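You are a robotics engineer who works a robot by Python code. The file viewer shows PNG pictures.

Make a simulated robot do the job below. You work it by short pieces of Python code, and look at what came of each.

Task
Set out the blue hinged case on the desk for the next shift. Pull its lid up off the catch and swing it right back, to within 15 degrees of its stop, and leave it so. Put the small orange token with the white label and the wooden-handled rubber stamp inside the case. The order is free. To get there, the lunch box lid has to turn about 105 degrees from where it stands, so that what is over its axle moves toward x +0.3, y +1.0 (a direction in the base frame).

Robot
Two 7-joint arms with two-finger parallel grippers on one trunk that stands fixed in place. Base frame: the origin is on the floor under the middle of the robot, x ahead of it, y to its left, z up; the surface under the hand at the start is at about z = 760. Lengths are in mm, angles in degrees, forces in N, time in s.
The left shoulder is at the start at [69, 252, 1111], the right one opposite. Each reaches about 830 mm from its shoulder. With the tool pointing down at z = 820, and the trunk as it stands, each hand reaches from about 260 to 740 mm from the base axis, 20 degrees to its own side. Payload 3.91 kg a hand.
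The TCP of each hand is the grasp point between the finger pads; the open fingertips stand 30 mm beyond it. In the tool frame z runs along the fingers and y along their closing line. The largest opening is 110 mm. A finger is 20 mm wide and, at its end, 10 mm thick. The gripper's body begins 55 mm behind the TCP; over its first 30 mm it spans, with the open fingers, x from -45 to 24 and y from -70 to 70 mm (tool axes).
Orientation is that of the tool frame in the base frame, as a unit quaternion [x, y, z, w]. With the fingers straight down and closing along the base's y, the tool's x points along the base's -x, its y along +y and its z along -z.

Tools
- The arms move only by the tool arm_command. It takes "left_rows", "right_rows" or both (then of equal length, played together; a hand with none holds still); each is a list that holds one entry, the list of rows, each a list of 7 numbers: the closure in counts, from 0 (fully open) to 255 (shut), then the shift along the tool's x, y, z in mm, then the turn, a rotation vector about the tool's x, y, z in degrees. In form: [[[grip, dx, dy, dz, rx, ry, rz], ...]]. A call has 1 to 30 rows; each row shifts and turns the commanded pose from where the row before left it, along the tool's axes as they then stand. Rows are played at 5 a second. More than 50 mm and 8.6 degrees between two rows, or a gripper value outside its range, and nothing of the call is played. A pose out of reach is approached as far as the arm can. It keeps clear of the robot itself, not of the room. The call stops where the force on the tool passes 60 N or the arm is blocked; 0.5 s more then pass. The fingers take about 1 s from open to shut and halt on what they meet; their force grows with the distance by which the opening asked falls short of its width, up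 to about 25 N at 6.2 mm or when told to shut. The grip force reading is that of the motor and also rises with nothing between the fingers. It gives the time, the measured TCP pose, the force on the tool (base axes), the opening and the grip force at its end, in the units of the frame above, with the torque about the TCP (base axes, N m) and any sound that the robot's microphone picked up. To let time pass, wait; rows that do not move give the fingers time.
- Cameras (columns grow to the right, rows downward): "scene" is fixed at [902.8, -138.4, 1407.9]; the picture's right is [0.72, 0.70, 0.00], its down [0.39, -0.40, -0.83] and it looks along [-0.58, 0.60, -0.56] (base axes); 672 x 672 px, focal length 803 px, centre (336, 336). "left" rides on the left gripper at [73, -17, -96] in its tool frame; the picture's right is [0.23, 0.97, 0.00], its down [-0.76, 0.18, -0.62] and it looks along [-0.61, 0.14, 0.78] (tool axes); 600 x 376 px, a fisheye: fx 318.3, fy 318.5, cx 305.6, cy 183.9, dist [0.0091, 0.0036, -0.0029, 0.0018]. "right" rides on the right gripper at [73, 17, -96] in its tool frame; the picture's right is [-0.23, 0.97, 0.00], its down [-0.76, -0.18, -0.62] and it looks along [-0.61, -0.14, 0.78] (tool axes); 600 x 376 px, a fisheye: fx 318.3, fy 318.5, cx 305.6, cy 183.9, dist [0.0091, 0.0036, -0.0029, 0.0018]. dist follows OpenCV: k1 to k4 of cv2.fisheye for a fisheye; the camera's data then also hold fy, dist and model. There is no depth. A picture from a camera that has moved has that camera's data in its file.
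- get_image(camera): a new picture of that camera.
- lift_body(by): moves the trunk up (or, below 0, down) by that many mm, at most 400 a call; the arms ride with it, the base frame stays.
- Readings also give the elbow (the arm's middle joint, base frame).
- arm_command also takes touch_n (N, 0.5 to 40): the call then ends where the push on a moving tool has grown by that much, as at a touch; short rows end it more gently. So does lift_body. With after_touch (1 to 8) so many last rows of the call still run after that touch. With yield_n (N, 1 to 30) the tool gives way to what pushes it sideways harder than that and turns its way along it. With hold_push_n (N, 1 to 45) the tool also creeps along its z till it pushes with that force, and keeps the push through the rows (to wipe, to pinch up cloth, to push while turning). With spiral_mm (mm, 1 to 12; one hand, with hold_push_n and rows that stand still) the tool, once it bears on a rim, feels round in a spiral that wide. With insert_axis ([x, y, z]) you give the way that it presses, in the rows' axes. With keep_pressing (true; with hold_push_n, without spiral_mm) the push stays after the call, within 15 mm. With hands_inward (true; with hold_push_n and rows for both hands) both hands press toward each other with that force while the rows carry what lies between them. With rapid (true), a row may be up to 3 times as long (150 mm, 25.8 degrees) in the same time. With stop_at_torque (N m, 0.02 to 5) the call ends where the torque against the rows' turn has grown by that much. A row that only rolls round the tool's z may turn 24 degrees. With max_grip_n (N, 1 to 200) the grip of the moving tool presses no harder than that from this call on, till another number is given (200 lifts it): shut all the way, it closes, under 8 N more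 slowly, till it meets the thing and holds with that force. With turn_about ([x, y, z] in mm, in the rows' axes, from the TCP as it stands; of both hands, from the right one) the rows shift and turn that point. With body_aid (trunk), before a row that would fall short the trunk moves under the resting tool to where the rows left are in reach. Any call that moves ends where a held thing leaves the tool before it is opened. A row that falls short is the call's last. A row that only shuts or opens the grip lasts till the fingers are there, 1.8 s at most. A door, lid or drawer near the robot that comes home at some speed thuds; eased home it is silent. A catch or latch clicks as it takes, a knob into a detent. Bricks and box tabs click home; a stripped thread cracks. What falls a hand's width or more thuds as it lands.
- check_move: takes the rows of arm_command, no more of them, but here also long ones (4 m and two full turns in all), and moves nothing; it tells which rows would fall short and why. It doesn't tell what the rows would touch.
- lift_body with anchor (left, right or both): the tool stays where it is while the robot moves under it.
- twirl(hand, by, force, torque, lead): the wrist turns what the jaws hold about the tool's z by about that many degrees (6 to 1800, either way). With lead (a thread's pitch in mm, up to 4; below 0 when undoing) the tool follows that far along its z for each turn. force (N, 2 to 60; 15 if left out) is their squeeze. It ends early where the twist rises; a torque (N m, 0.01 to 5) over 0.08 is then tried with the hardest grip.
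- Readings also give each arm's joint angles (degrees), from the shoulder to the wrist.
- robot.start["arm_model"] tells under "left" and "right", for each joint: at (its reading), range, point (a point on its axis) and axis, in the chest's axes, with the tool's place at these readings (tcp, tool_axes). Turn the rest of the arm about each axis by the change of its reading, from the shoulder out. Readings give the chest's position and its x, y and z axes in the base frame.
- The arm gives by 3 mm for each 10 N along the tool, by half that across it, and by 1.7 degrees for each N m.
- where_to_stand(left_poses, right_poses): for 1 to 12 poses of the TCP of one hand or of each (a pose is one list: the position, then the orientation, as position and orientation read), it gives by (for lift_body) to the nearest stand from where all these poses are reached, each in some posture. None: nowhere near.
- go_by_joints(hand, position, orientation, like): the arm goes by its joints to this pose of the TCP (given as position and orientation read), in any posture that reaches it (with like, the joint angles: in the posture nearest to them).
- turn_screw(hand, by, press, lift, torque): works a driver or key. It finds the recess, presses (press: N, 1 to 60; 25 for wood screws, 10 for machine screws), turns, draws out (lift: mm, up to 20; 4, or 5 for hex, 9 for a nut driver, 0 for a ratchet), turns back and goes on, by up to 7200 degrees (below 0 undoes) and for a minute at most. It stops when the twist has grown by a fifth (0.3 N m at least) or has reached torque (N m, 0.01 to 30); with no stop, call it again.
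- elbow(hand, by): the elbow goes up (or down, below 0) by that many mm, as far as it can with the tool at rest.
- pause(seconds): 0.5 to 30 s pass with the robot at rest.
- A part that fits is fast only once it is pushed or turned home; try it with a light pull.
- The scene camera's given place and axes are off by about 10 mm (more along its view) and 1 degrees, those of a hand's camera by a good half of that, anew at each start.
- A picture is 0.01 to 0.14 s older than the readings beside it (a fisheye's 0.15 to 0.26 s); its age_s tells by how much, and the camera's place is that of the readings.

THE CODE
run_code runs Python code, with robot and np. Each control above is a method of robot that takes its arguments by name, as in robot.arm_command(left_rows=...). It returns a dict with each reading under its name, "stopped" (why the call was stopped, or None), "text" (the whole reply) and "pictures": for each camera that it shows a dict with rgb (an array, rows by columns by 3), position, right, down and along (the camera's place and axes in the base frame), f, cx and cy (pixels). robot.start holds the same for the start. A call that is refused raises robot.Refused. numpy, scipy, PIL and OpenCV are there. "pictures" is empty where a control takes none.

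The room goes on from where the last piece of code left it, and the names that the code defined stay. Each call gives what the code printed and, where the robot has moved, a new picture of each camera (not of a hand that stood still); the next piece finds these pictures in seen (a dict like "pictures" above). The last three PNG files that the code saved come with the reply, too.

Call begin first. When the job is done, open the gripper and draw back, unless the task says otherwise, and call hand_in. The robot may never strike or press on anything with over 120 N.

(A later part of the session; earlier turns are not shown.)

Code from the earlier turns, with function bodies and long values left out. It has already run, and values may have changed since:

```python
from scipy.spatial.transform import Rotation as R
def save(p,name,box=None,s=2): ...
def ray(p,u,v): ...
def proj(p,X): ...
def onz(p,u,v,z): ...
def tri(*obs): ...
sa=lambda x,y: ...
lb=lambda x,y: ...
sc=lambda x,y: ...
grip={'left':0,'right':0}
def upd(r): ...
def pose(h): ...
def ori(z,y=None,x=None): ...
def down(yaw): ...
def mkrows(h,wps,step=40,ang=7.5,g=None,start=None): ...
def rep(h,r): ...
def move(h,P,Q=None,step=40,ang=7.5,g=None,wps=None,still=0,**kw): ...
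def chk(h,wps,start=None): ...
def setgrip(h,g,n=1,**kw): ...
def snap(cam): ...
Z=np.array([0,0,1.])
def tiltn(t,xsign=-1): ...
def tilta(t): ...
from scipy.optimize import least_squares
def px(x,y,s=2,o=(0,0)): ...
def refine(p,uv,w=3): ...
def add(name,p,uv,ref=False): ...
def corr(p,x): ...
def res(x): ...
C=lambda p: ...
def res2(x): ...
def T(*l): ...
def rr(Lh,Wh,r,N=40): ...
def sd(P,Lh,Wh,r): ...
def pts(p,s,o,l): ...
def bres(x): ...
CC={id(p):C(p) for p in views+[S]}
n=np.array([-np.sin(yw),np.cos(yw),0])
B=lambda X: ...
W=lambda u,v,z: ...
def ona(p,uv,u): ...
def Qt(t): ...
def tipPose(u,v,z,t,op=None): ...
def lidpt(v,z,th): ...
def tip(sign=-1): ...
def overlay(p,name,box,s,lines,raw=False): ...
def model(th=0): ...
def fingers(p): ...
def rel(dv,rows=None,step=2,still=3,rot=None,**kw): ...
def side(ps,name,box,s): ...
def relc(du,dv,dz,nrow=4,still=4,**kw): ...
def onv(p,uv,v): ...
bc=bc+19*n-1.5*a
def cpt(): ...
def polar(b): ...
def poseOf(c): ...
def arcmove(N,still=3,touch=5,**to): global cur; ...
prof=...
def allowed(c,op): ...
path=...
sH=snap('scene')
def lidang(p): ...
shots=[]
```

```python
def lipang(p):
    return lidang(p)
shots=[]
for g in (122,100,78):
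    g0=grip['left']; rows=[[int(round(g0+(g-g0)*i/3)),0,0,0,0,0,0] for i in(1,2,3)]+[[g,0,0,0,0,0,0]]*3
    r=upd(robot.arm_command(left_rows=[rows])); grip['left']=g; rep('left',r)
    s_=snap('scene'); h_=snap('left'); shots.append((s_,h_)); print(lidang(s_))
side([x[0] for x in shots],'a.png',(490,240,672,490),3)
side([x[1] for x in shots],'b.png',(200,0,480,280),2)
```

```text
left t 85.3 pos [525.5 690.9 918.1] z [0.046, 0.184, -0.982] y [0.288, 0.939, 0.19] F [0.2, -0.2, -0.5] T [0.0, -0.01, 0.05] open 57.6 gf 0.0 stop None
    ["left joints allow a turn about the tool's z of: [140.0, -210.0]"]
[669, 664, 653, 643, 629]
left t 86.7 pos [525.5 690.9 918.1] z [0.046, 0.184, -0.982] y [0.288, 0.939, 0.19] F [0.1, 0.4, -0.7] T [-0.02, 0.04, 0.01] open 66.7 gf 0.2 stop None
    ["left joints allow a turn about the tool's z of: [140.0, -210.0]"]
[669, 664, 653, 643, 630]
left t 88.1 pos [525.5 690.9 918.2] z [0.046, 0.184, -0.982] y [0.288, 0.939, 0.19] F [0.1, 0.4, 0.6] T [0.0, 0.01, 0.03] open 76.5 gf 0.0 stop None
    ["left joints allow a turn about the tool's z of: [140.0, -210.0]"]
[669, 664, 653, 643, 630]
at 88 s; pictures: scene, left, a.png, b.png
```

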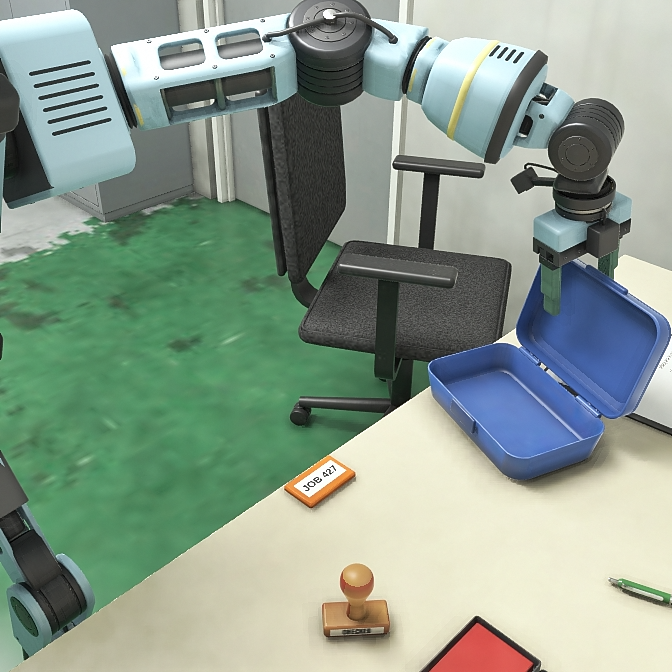

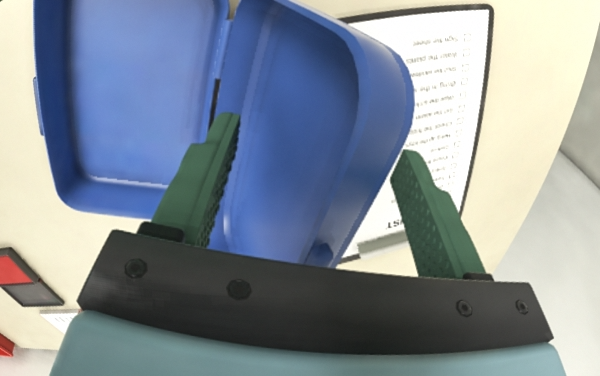

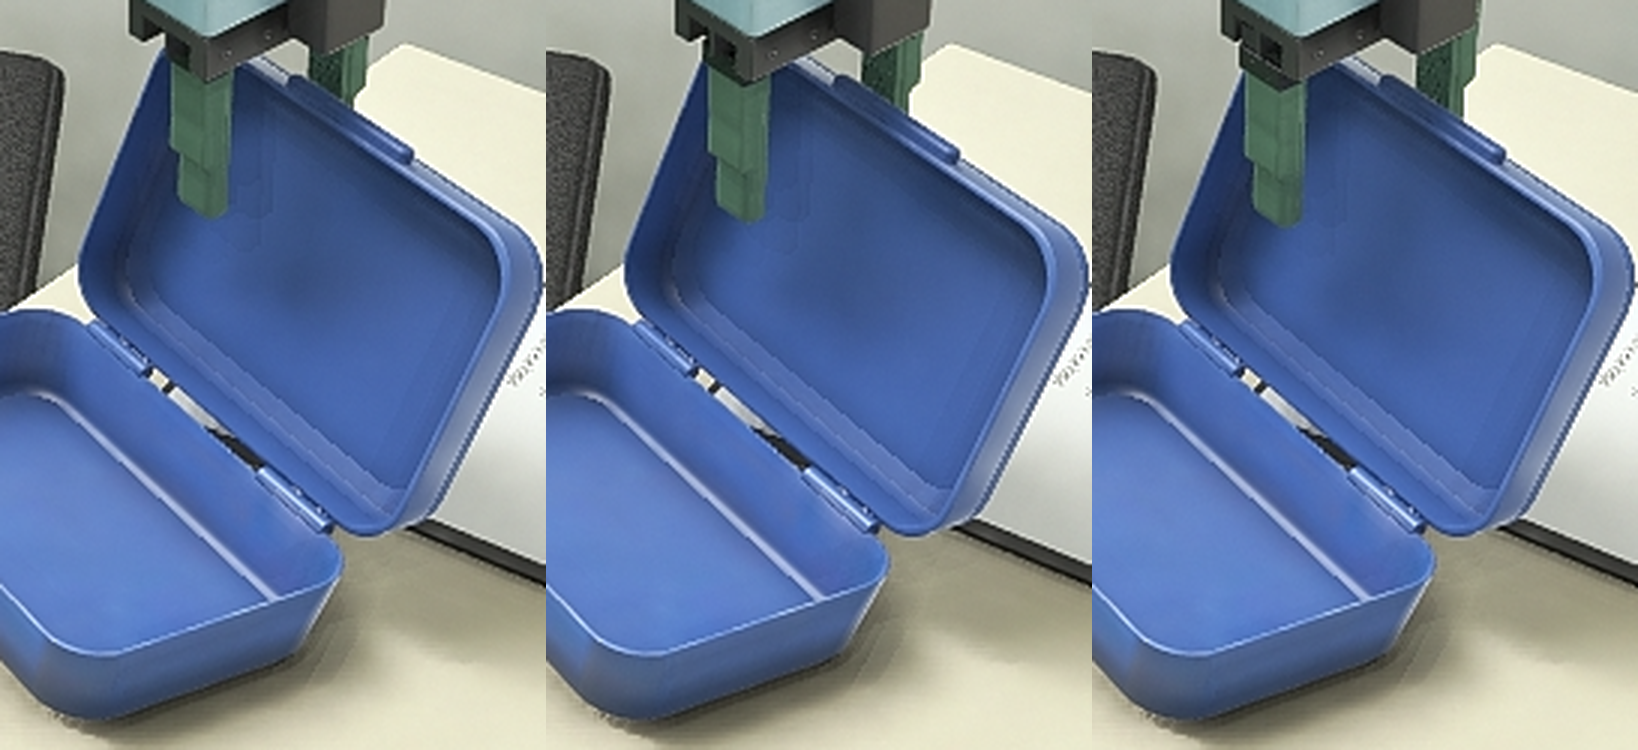

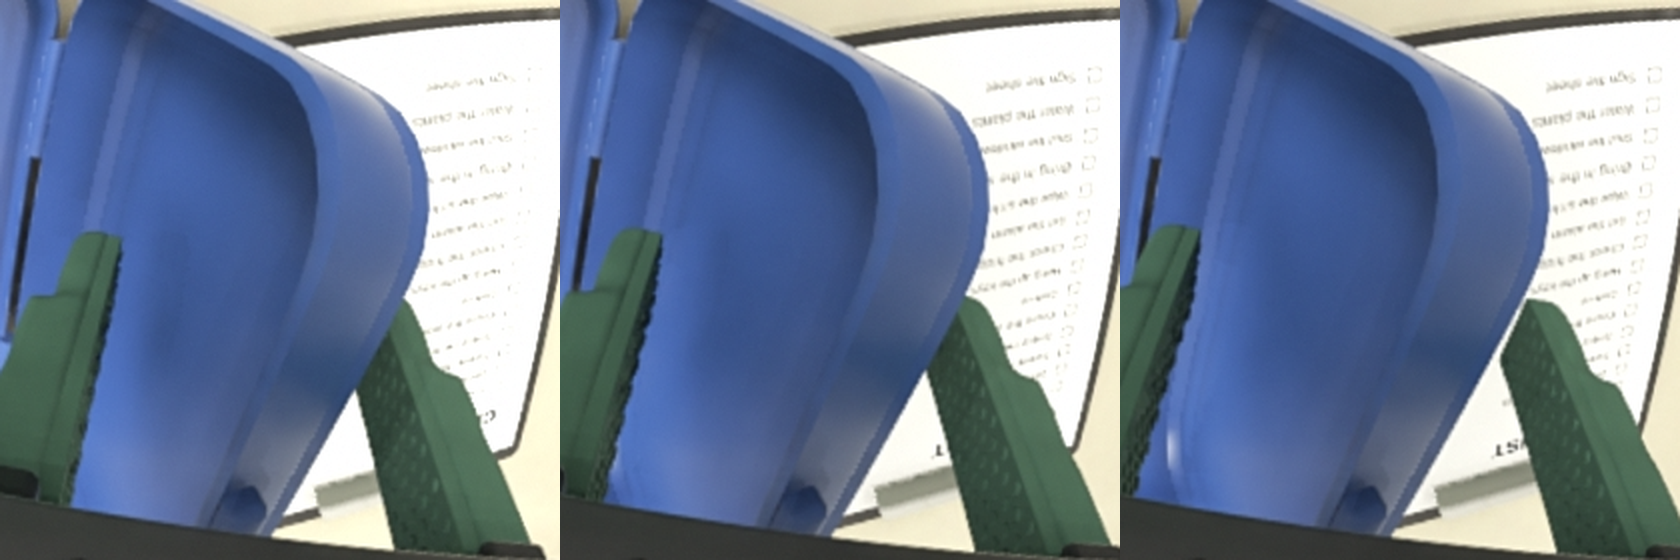

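```python
p,q=pose('left')
wp=[(p+Z*70-n*5,q),(W(-50,40,1010),Qt(5)),(W(-70,-30,960),Qt(0))]
chk('left',wp)
move('left',None,wps=wp[:1],step=8,touch_n=4)
move('left',None,wps=wp[1:],step=20,still=4)
v16=snap('left'); sI=snap('scene')
overlay(v16,'a.png',(150,0,550,280),3,model(108))
overlay(sI,'b.png',(400,220,672,500),4,model(108))
```

```text
every row is in reach
left t 91.2 pos [524.4 686.7 987.5] z [0.048, 0.186, -0.981] y [0.289, 0.938, 0.192] F [0.9, 0.8, 1.1] T [0.01, -0.01, 0.0] open 76.5 gf 0.1 stop None
    ["left joints allow a turn about the tool's z of: [140.0, -210.0]"]
left t 93.9 pos [449.2 558.9 961.6] z [0.001, -0.004, -1.0] y [0.287, 0.958, -0.004] F [-0.4, 0.8, 1.2] T [0.03, 0.01, 0.01] open 76.5 gf 0.1 stop None
    ["left joints allow a turn about the tool's z of: [160.0, -180.0]"]
at 94 s; pictures: scene, left, a.png, b.png
```

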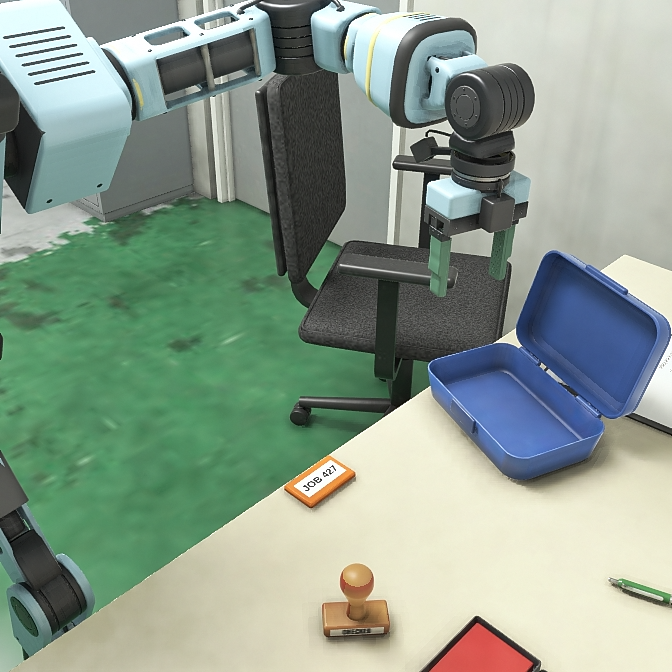

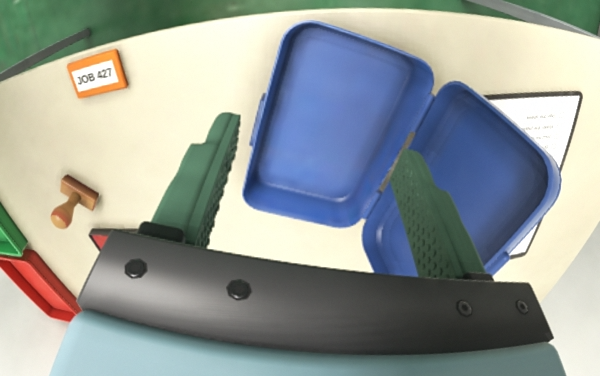

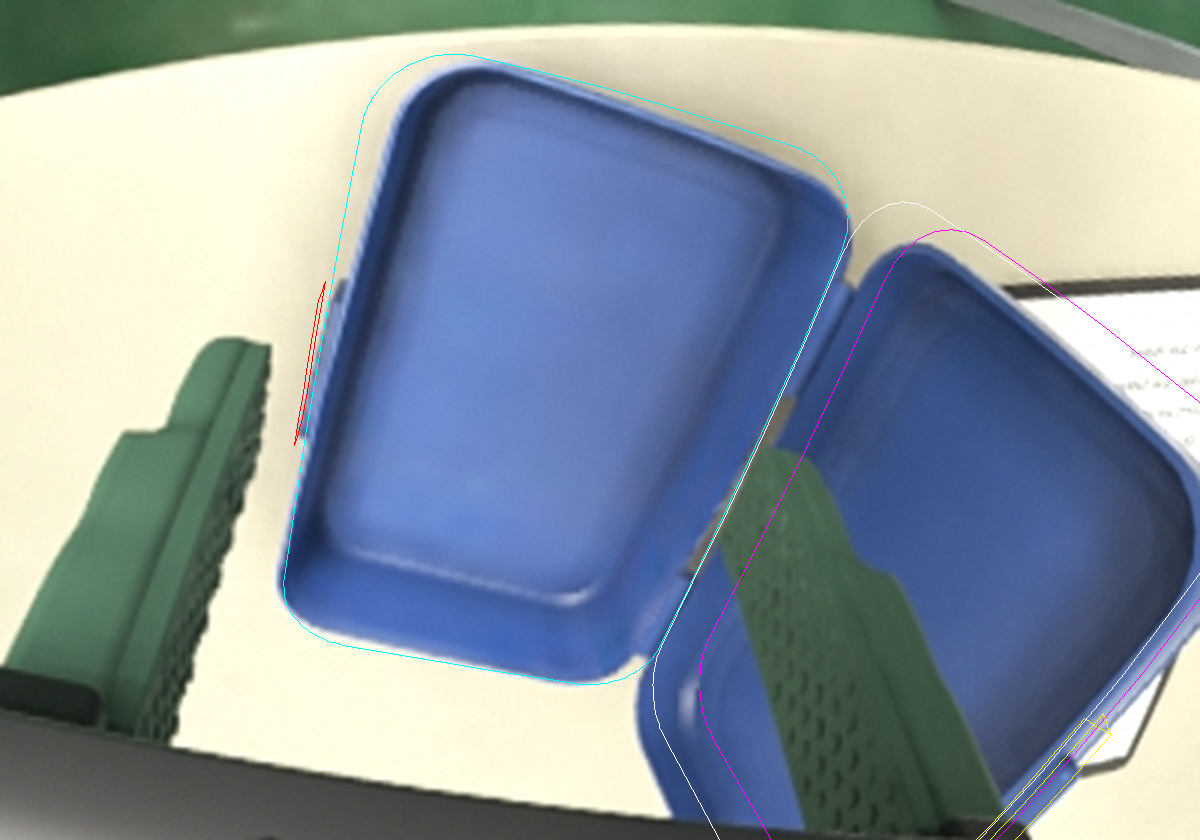

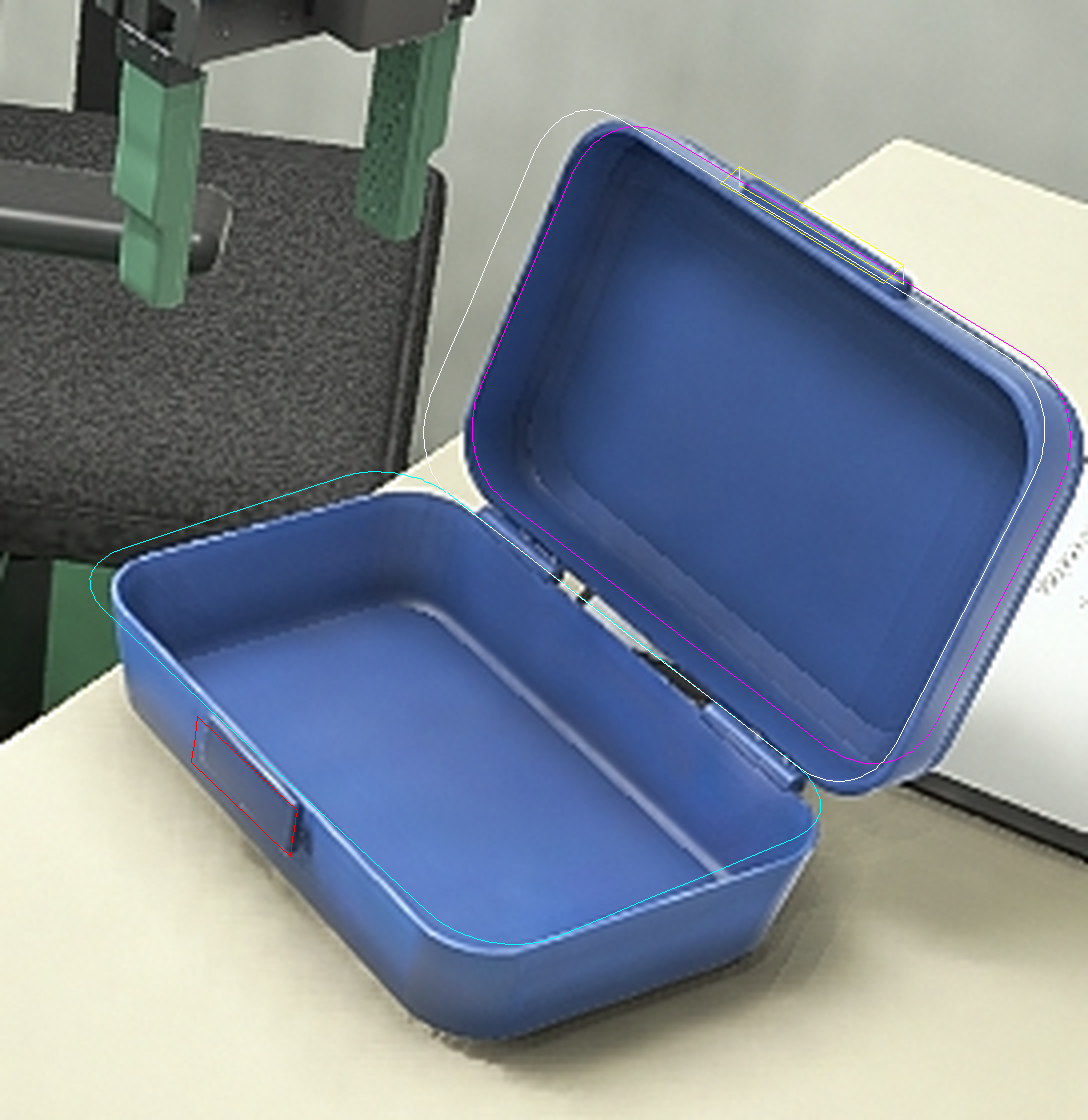

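```python
rim=pts(v16,3,(150,0),[(395,118),(360,250),(305,460),(279,585),(330,637),(450,660),(580,681),(460,65),(600,90),(750,152),(830,185),(848,235),(765,430),(700,555)])+pts(sI,4,(400,220),[(112,590),(160,665),(380,885),(490,955),(650,908),(780,866),(819,828),(260,528),(400,492),(620,630),(680,680)])
CC.update({id(v16):C(v16),id(sI):C(sI)})
def rres(x):
    cx,cy,yaw,Lh,Wh,z=x; Rm=R.from_euler('z',yaw,degrees=True).as_matrix()[:2,:2]
    return [sd((onz(CC[id(p)],*uv,z)[:2]-[cx,cy])@Rm,Lh,Wh,25) for p,uv in rim]
s2=least_squares(rres,[bc[0],bc[1],-18,103,68,803],loss='soft_l1'); print(s2.x,np.round(s2.fun,1))
tk=np.array([440.6,321.9,0])
wp=[((450,400,940),down(40)),(tk+Z*860,down(91))]
chk('left',wp+[(tk+Z*791,down(91))])
move('left',None,wps=wp,step=30,ang=6,g=100,still=4)
v17=snap('left'); save(v17,'a.png',(200,20,460,220),5)
```

```text
[528.74 569.13 -19.91 104.28  70.07 800.35] [-0.8 -1.2 -0.   0.7  2.8  1.4 -0.7  0.7  2.6  0.3  1.2 -1.2 -0.6  0.2
 -0.4  2.4  0.1 -0.2 -1.4  0.1 -0.8 -1.6 -2.   1.3  1.8]
every row is in reach
left t 98.6 pos [441.9 321.8 860. ] z [-0.003, -0.003, -1.0] y [-1.0, -0.023, 0.003] F [-0.6, -0.4, 0.9] T [0.01, 0.0, 0.0] open 67.4 gf 0.1 stop None
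    ["left joints allow a turn about the tool's z of: [310.0, -30.0]"]
at 99 s; pictures: scene, left, a.png
```

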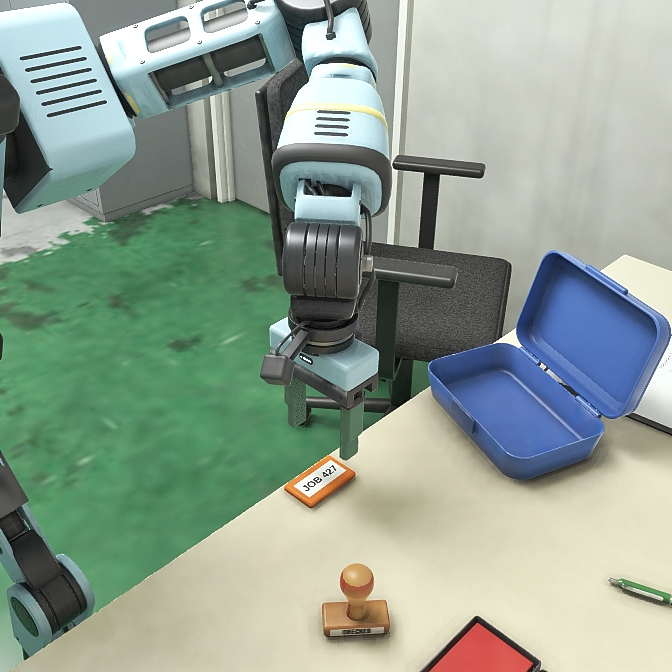

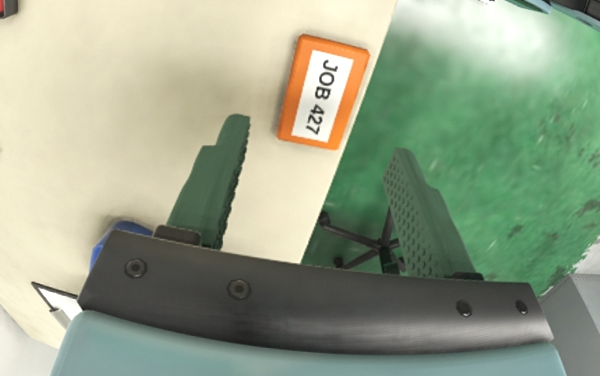

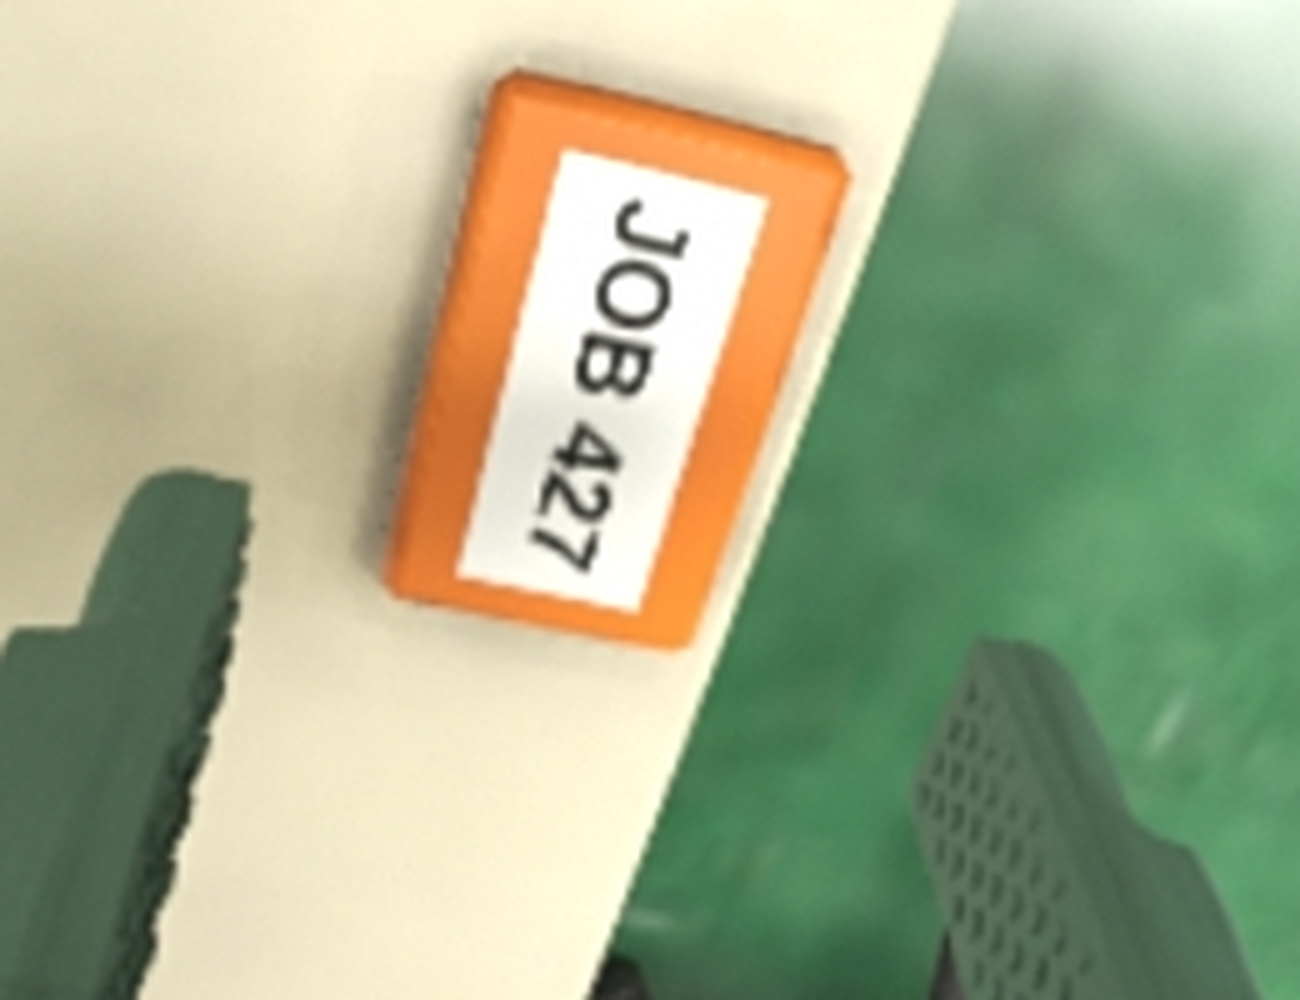

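```python
cs=np.array([onz(C(v17),*px(x,y,5,(200,20)),767.5) for x,y in [(562,149),(768,198),(638,613),(456,574)]]); print(cs,cs.mean(0))
print([onz(C(v17),*px(x,y,5,(200,20)),764) for x,y in [(495,85),(850,178),(690,645),(386,582)]])
ctr=(cs.mean(0)+np.array([440.6,321.9,767.5]))/2
move('left',(ctr[0],ctr[1],805),down(91),step=12,still=1)
move('left',(ctr[0],ctr[1],785),down(91),step=1.5,touch_n=3)
v18=snap('left'); sJ=snap('scene'); save(sJ,'a.png',(250,400,400,540),6)
```

```text
[[452.6  295.18 767.5 ]
 [427.   294.57 767.5 ]
 [425.85 355.53 767.5 ]
 [451.58 355.6  767.5 ]] [439.26 325.22 767.5 ]
[array([462.06, 290.13, 764.  ]), array([417.2 , 289.95, 764.  ]), array([416.33, 360.75, 764.  ]), array([460.43, 361.1 , 764.  ])]
left t 100.1 pos [439.  324.9 804. ] z [0.003, 0.006, -1.0] y [-1.0, -0.014, -0.003] F [0.1, 0.0, -0.3] T [-0.01, -0.01, -0.01] open 67.4 gf 0.0 stop None
    ["left joints allow a turn about the tool's z of: [310.0, -30.0]"]
left t 103.0 pos [441.5 321.3 789.9] z [-0.0, 0.003, -1.0] y [-1.0, -0.014, -0.0] F [-0.3, 0.4, 0.0] T [0.02, -0.02, -0.02] open 67.4 gf 0.1 stop stopped in row 12 (left hand): the force on the tool changed by as much as was asked; the commanded pose now lies on the row's line, as far along as the tool got
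    ["left joints allow a turn about the tool's z of: [310.0, -30.0]", "stopped in row 12 (left hand): the force on the tool changed by as much as was asked; the commanded pose now lies on the row's line, as far along as the tool got"]
at 103 s; pictures: scene, left, a.png
```

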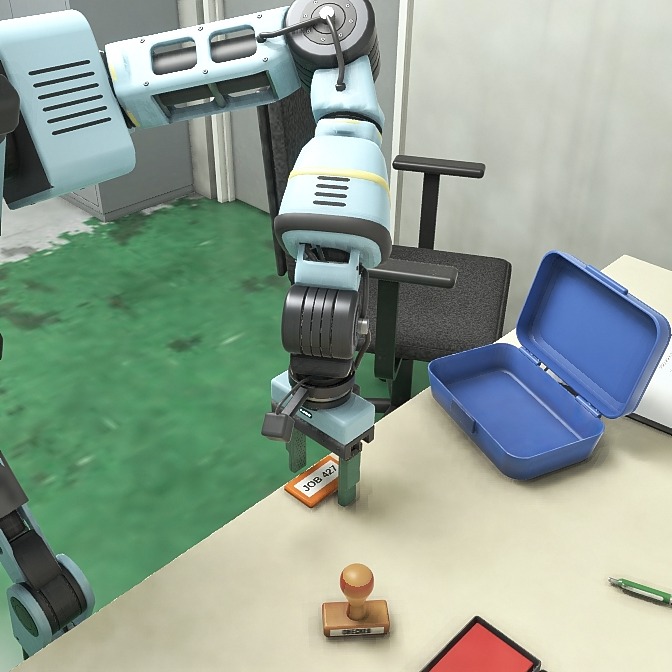

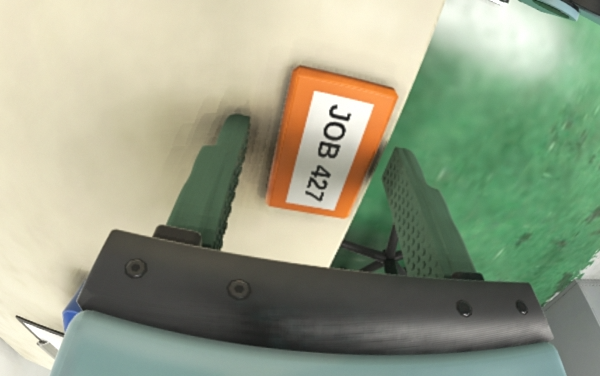

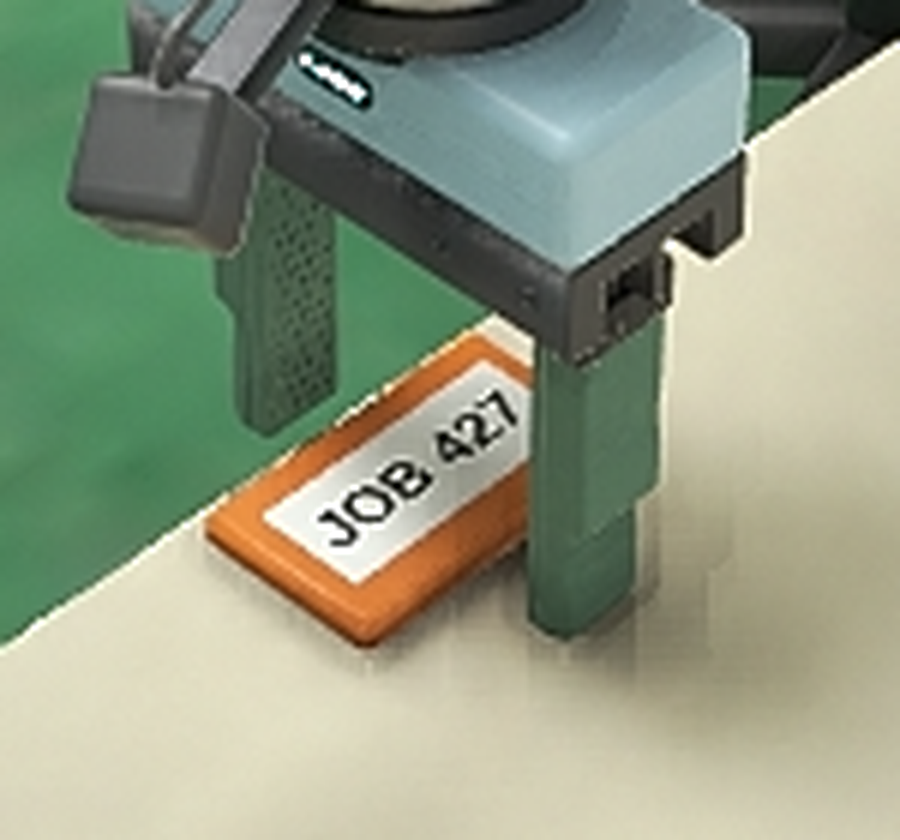

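```python
def shift(d,nrow=2,still=2,g=None,**kw):
    q=pose('left')[1]; l=q.inv().apply(np.array(d,float))/nrow
    if g is not None: grip['left']=g
    g=grip['left']
    r=upd(robot.arm_command(left_rows=[[[g,*map(float,l),0,0,0]]*nrow+[[g,0,0,0,0,0,0]]*still],**kw)); rep('left',r); return r
shift((-0.8,0.8,1.2))
r=upd(robot.arm_command(left_rows=[[[g,0,0,0,0,0,0] for g in (115,130,140,150,165,255,255)]],max_grip_n=14)); grip['left']=255; rep('left',r)
v19=snap('left')
shift((0,0,25),nrow=6)
v20=snap('left'); side([v19,v20],'a.png',(200,40,440,260),3)
```

```text
left t 103.8 pos [439.3 322.6 791.1] z [-0.0, 0.003, -1.0] y [-1.0, -0.014, -0.0] F [-0.4, 0.0, 0.2] T [-0.01, 0.02, -0.01] open 67.4 gf 0.0 stop None
    ["left joints allow a turn about the tool's z of: [310.0, -30.0]"]
left t 106.0 pos [439.4 322.6 791.1] z [-0.0, 0.003, -1.0] y [-1.0, -0.014, -0.0] F [0.2, -0.4, 0.5] T [-0.02, 0.0, 0.0] open 44.4 gf 12.4 stop None
    ["left joints allow a turn about the tool's z of: [310.0, -30.0]"]
left t 107.7 pos [440.4 324.1 815.6] z [-0.0, 0.003, -1.0] y [-1.0, -0.014, -0.0] F [-0.4, 0.6, 0.3] T [0.0, -0.02, -0.01] open 44.4 gf 11.9 stop None
    ["left joints allow a turn about the tool's z of: [310.0, -30.0]"]
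at 108 s; pictures: scene, left, a.png
```

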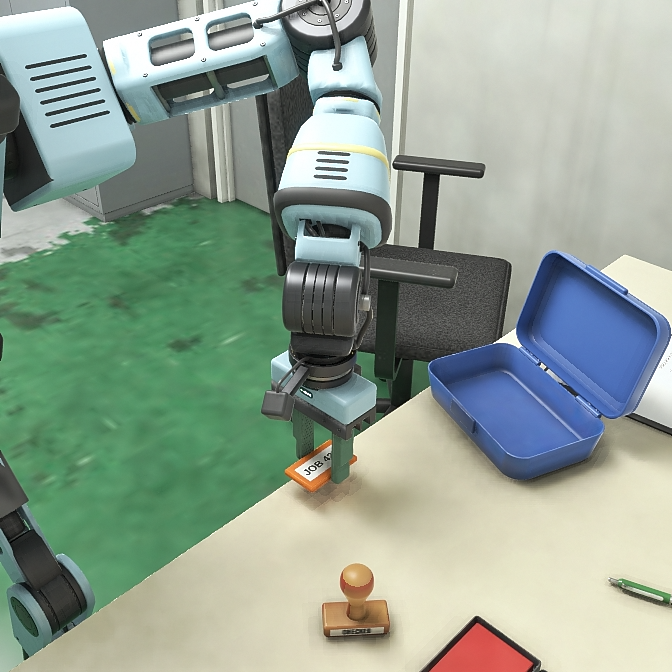

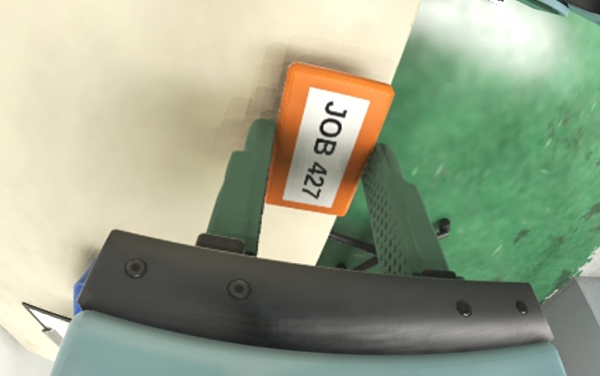

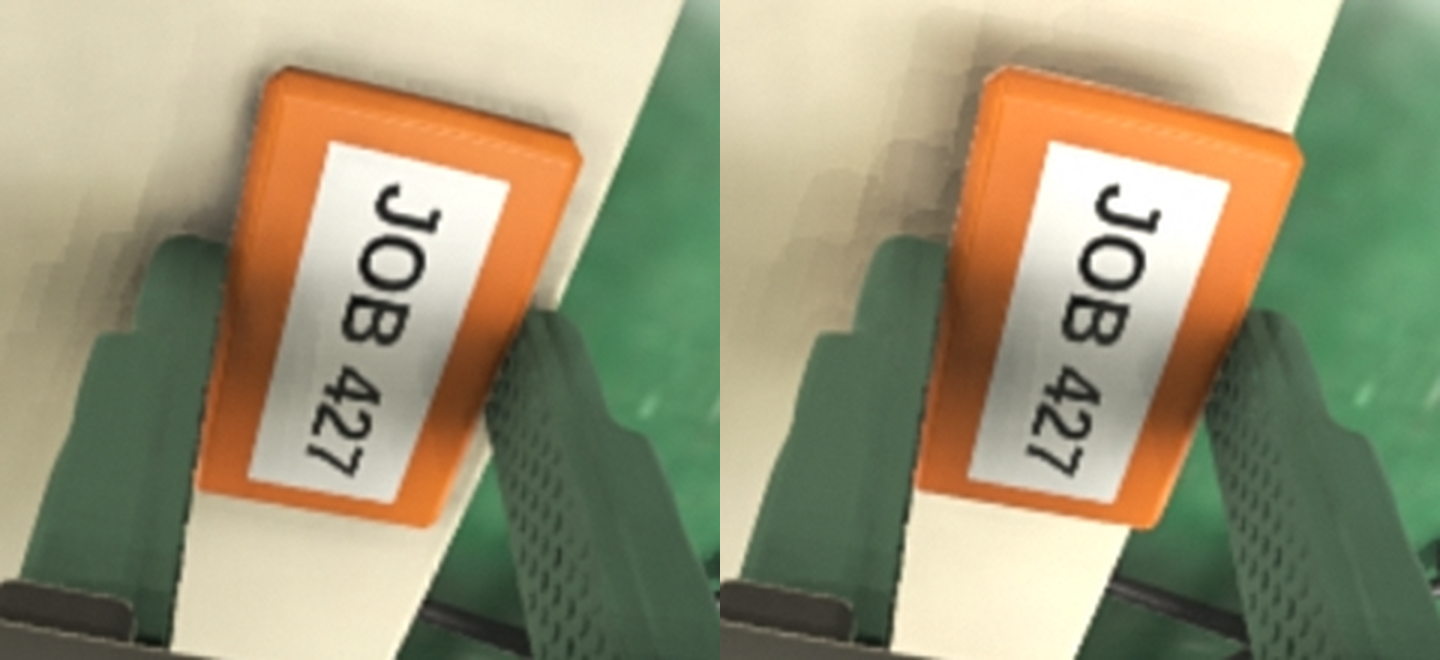

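```python
bc=np.array([528.2,568.7,0]); yw=np.radians(-19.5); a=np.array([np.cos(yw),np.sin(yw),0]); n=np.array([-np.sin(yw),np.cos(yw),0])
p,q=pose('left')
wp=[((455,335,885),q),(W(-38,-4,885),down(70.5))]
chk('left',wp+[(W(-38,-4,792),down(70.5))])
move('left',None,wps=wp,step=20,ang=4,still=1)
move('left',W(-38,-4,845),down(70.5),step=10,still=3,touch_n=4)
v21=snap('left'); sK=snap('scene'); save(sK,'a.png',(400,220,672,500),4)
```

```text
every row is in reach
left t 111.5 pos [489.1 578.2 884.9] z [-0.006, 0.001, -1.0] y [-0.945, 0.328, 0.006] F [0.5, 0.2, 0.7] T [0.01, -0.04, 0.01] open 44.4 gf 11.7 stop None
    ["left joints allow a turn about the tool's z of: [240.0, -120.0]"]
left t 113.9 pos [492.7 575.8 845.3] z [0.002, -0.006, -1.0] y [-0.942, 0.334, -0.004] F [0.0, 0.2, -0.4] T [-0.02, 0.0, -0.02] open 44.4 gf 11.6 stop None
    ["left joints allow a turn about the tool's z of: [240.0, -120.0]"]
at 114 s; pictures: scene, left, a.png
```

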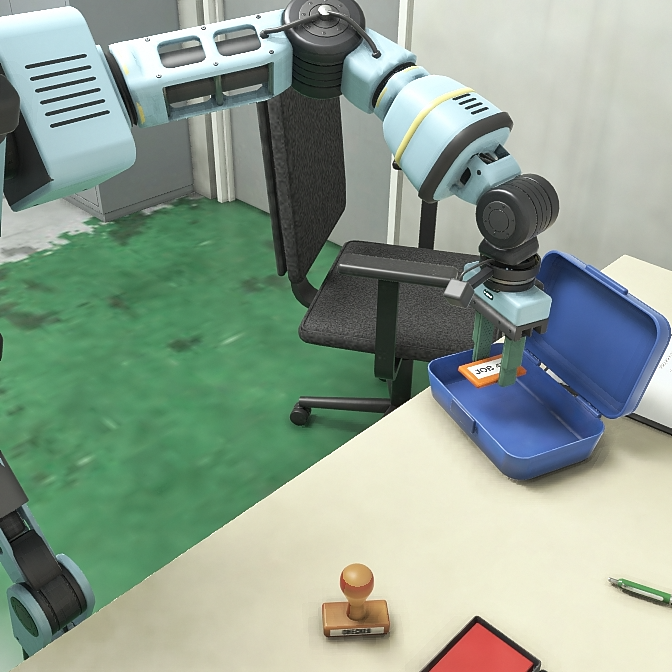

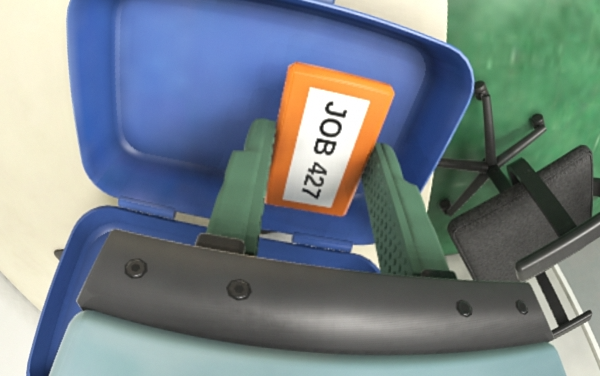

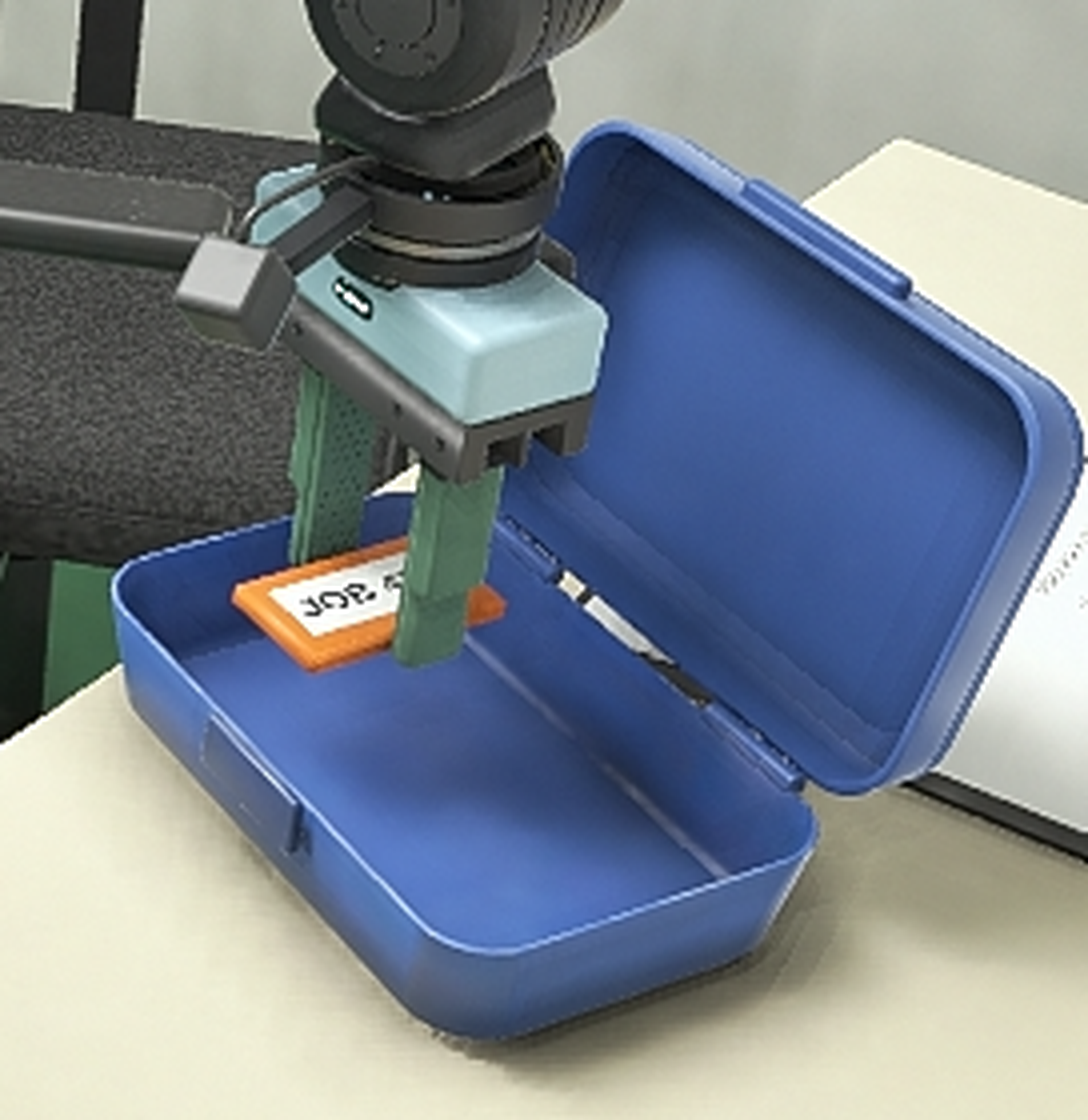

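```python
shift((0,0,-36),nrow=6,still=0,touch_n=3)
r=shift((0,0,-21),nrow=16,still=0,touch_n=2.5)
v22=snap('left'); sL=snap('scene'); save(sL,'a.png',(400,220,672,500),4)
```

```text
left t 115.7 pos [493.3 575.4 807.1] z [0.002, -0.006, -1.0] y [-0.942, 0.334, -0.004] F [1.0, -1.0, 0.1] T [0.0, -0.01, 0.0] open 44.4 gf 12.4 stop None
    ["left joints allow a turn about the tool's z of: [240.0, -130.0]"]
left t 118.6 pos [490.8 574.3 796.6] z [0.002, -0.006, -1.0] y [-0.942, 0.334, -0.004] F [0.9, 0.0, 0.1] T [-0.01, -0.06, 0.0] open 44.4 gf 11.7 stop stopped in row 12 (left hand): the force on the tool changed by as much as was asked; the commanded pose now lies on the row's line, as far along as the tool got
    ["left joints allow a turn about the tool's z of: [240.0, -130.0]", "stopped in row 12 (left hand): the force on the tool changed by as much as was asked; the commanded pose now lies on the row's line, as far along as the tool got"]
at 119 s; pictures: scene, left, a.png
```

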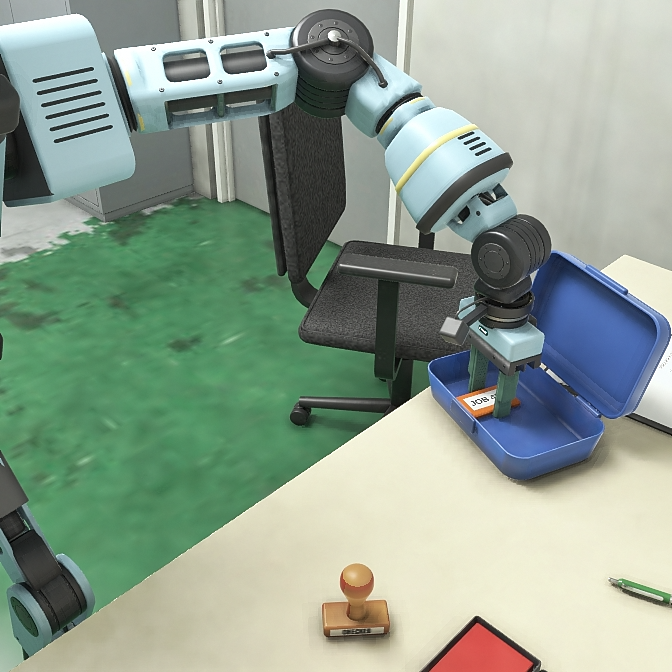

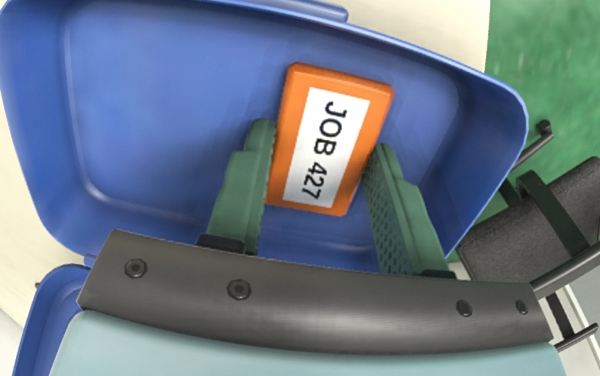

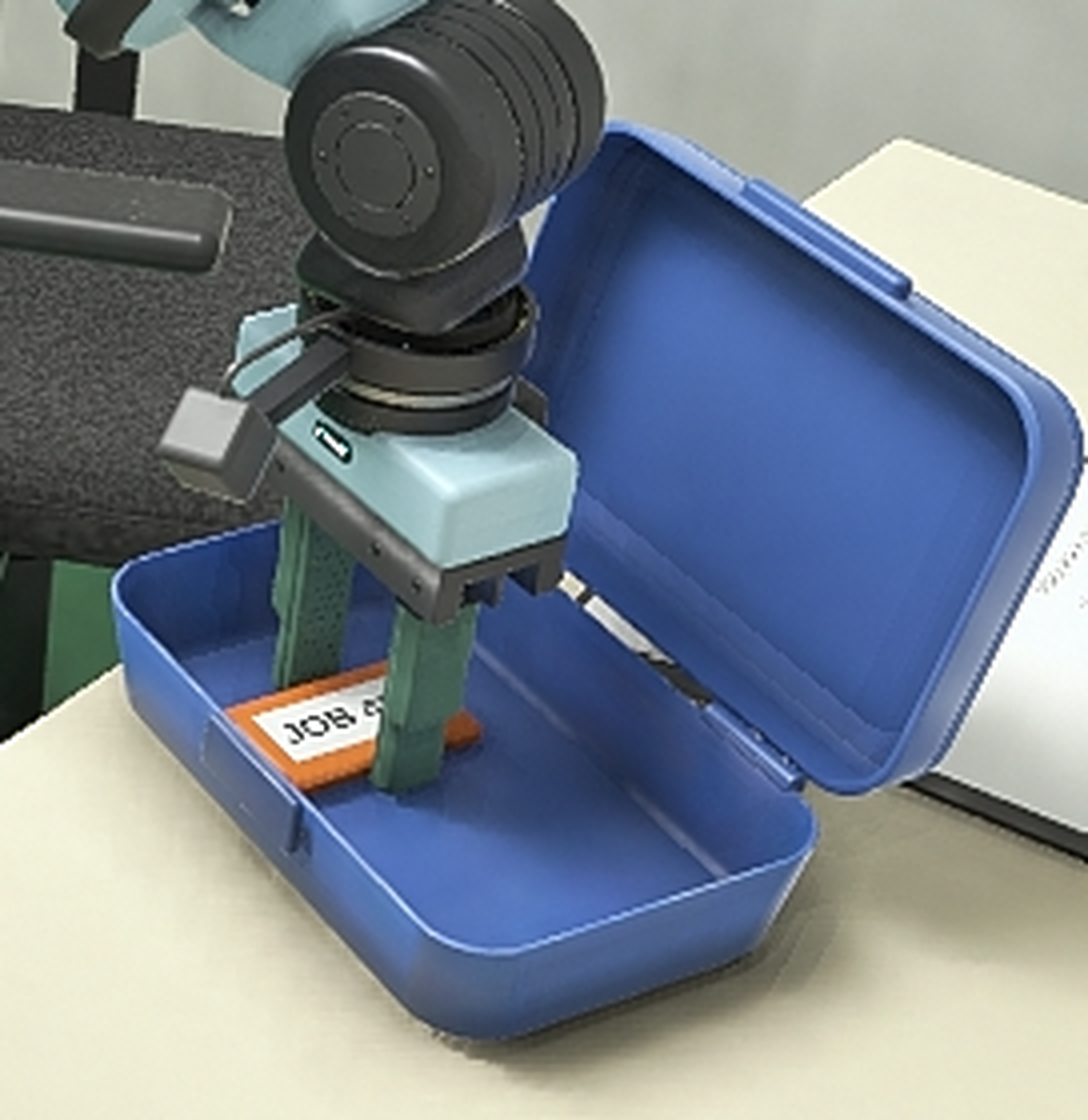

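```python
r=upd(robot.arm_command(left_rows=[[[g,0,0,0,0,0,0] for g in (145,130,118,118,118)]])); grip['left']=118; rep('left',r)
shift((0,0,100),nrow=10,still=2,touch_n=5)
v23=snap('left'); save(v23,'a.png',None,2)
ws=np.array([0.755,-0.656,0])
def Qw(t,w=None,top=False):
    w=ws if w is None else w; t=np.radians(t); s=1 if top else -1
    return ori(np.sin(t)*w-np.cos(t)*Z,x=s*(np.cos(t)*w+np.sin(t)*Z))
stamp=np.array([596.8,212.8,0])
wp=[((470,420,930),down(20)),(stamp-ws*60+Z*900,Qw(10))]
chk('left',wp+[(stamp-ws*70+Z*840,Qw(45)),(stamp-ws*19+Z*791,Qw(45))])
```

```text
left t 120.0 pos [491.8 575.9 795.2] z [0.002, -0.006, -1.0] y [-0.942, 0.334, -0.004] F [0.0, -0.3, -0.2] T [0.01, -0.01, -0.01] open 59.1 gf 0.0 stop None
    ["left joints allow a turn about the tool's z of: [240.0, -130.0]"]
left t 124.6 pos [492.8 575.3 894.2] z [0.002, -0.006, -1.0] y [-0.942, 0.334, -0.004] F [-0.1, 0.1, 0.8] T [0.0, -0.01, -0.04] open 59.1 gf 0.0 stop None
    ["left joints allow a turn about the tool's z of: [240.0, -120.0]"]
every row is in reach
at 125 s; pictures: scene, left, a.png
```

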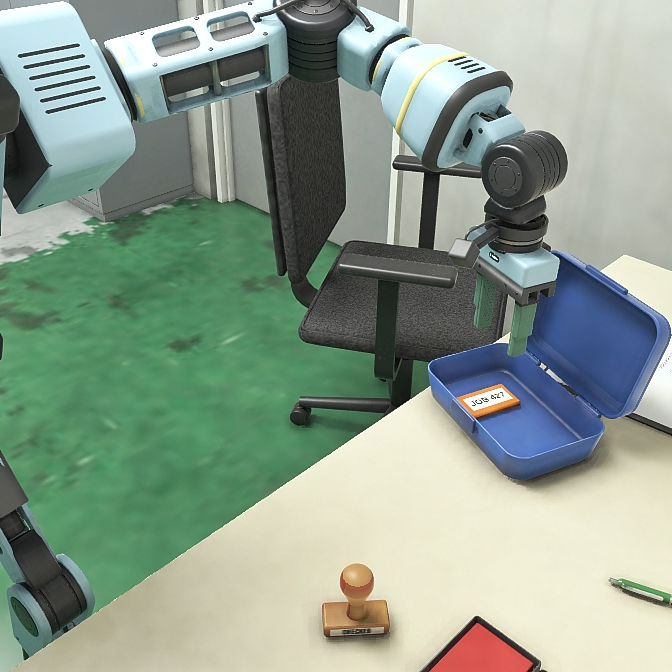

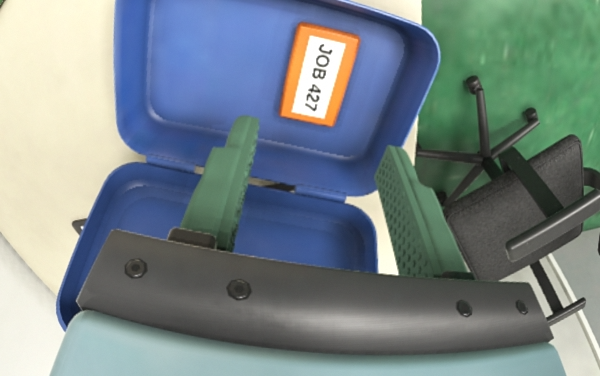

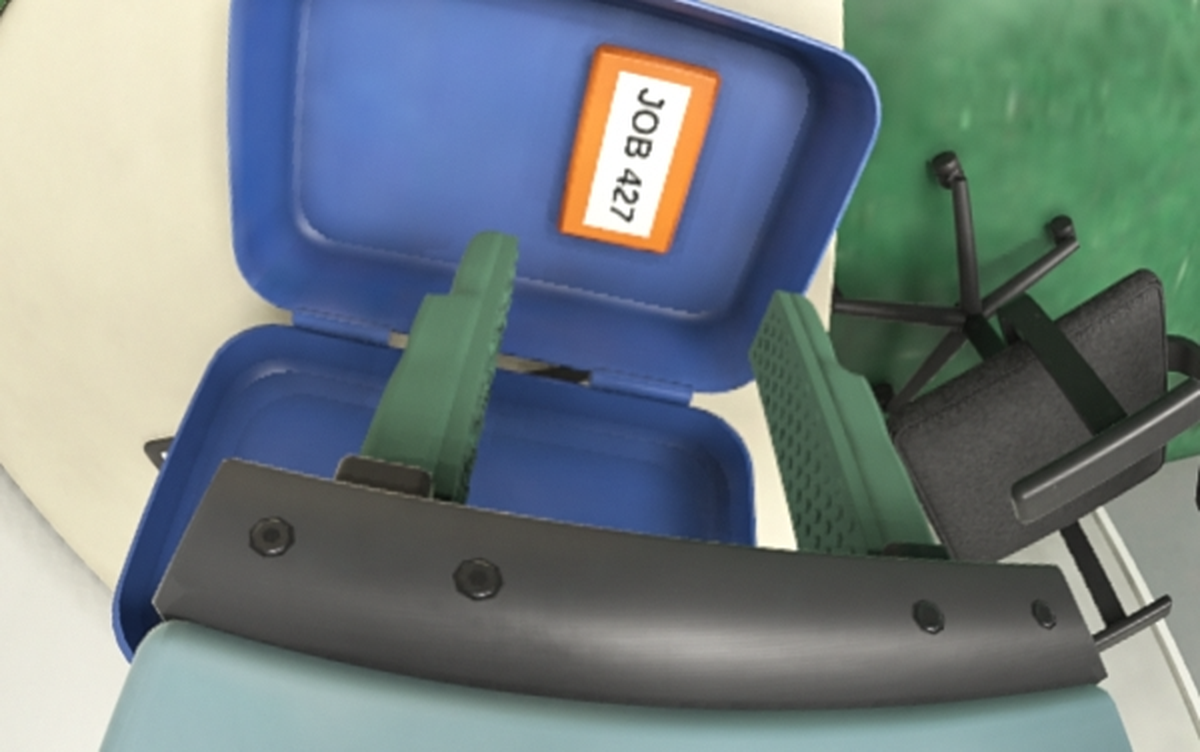

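```python
for nm,xy in [('floor +a',(298,120)),('floor +n',(580,297)),('floor -a',(780,190)),('corner',(312,232)),('corner',(722,312)),('tok',(561,230)),('tok',(597,48))]:
    print(nm,B(onz(C(v23),*px(*xy),767)))
p,q=pose('left')
move('left',None,wps=[(p-n*90+Z*30,q)]+wp,step=30,ang=6,g=40,still=4)
v24=snap('left'); save(v24,'a.png',(220,60,420,240),5)
move('left',stamp-ws*75+Z*835,Qw(45),step=15,ang=4,still=4)
v25=snap('left'); save(v25,'b.png',(220,40,420,240),5)
```

```text
floor +a [ 93.36   3.91 767.  ]
floor +n [-29.18  61.08 767.  ]
floor -a [-93.91  -4.34 767.  ]
corner [ 87.22  52.34 767.  ]
corner [-89.28  54.69 767.  ]
tok [-15.87  32.42 767.  ]
tok [-14.43 -40.02 767.  ]
left t 130.3 pos [548.9 253.3 900.5] z [0.135, -0.112, -0.985] y [0.655, 0.756, 0.004] F [-0.1, -0.4, 0.2] T [0.0, -0.01, -0.02] open 92.3 gf 0.0 stop None
    ["left joints allow a turn about the tool's z of: [180.0, -170.0]"]
left t 133.0 pos [541.9 261.4 835.3] z [0.531, -0.461, -0.711] y [0.656, 0.755, 0.0] F [-0.1, -0.2, 0.6] T [-0.02, 0.03, 0.0] open 92.3 gf 0.0 stop None
    ["left joints allow a turn about the tool's z of: [350.0, -150.0]"]
at 133 s; pictures: scene, left, a.png, b.png
```

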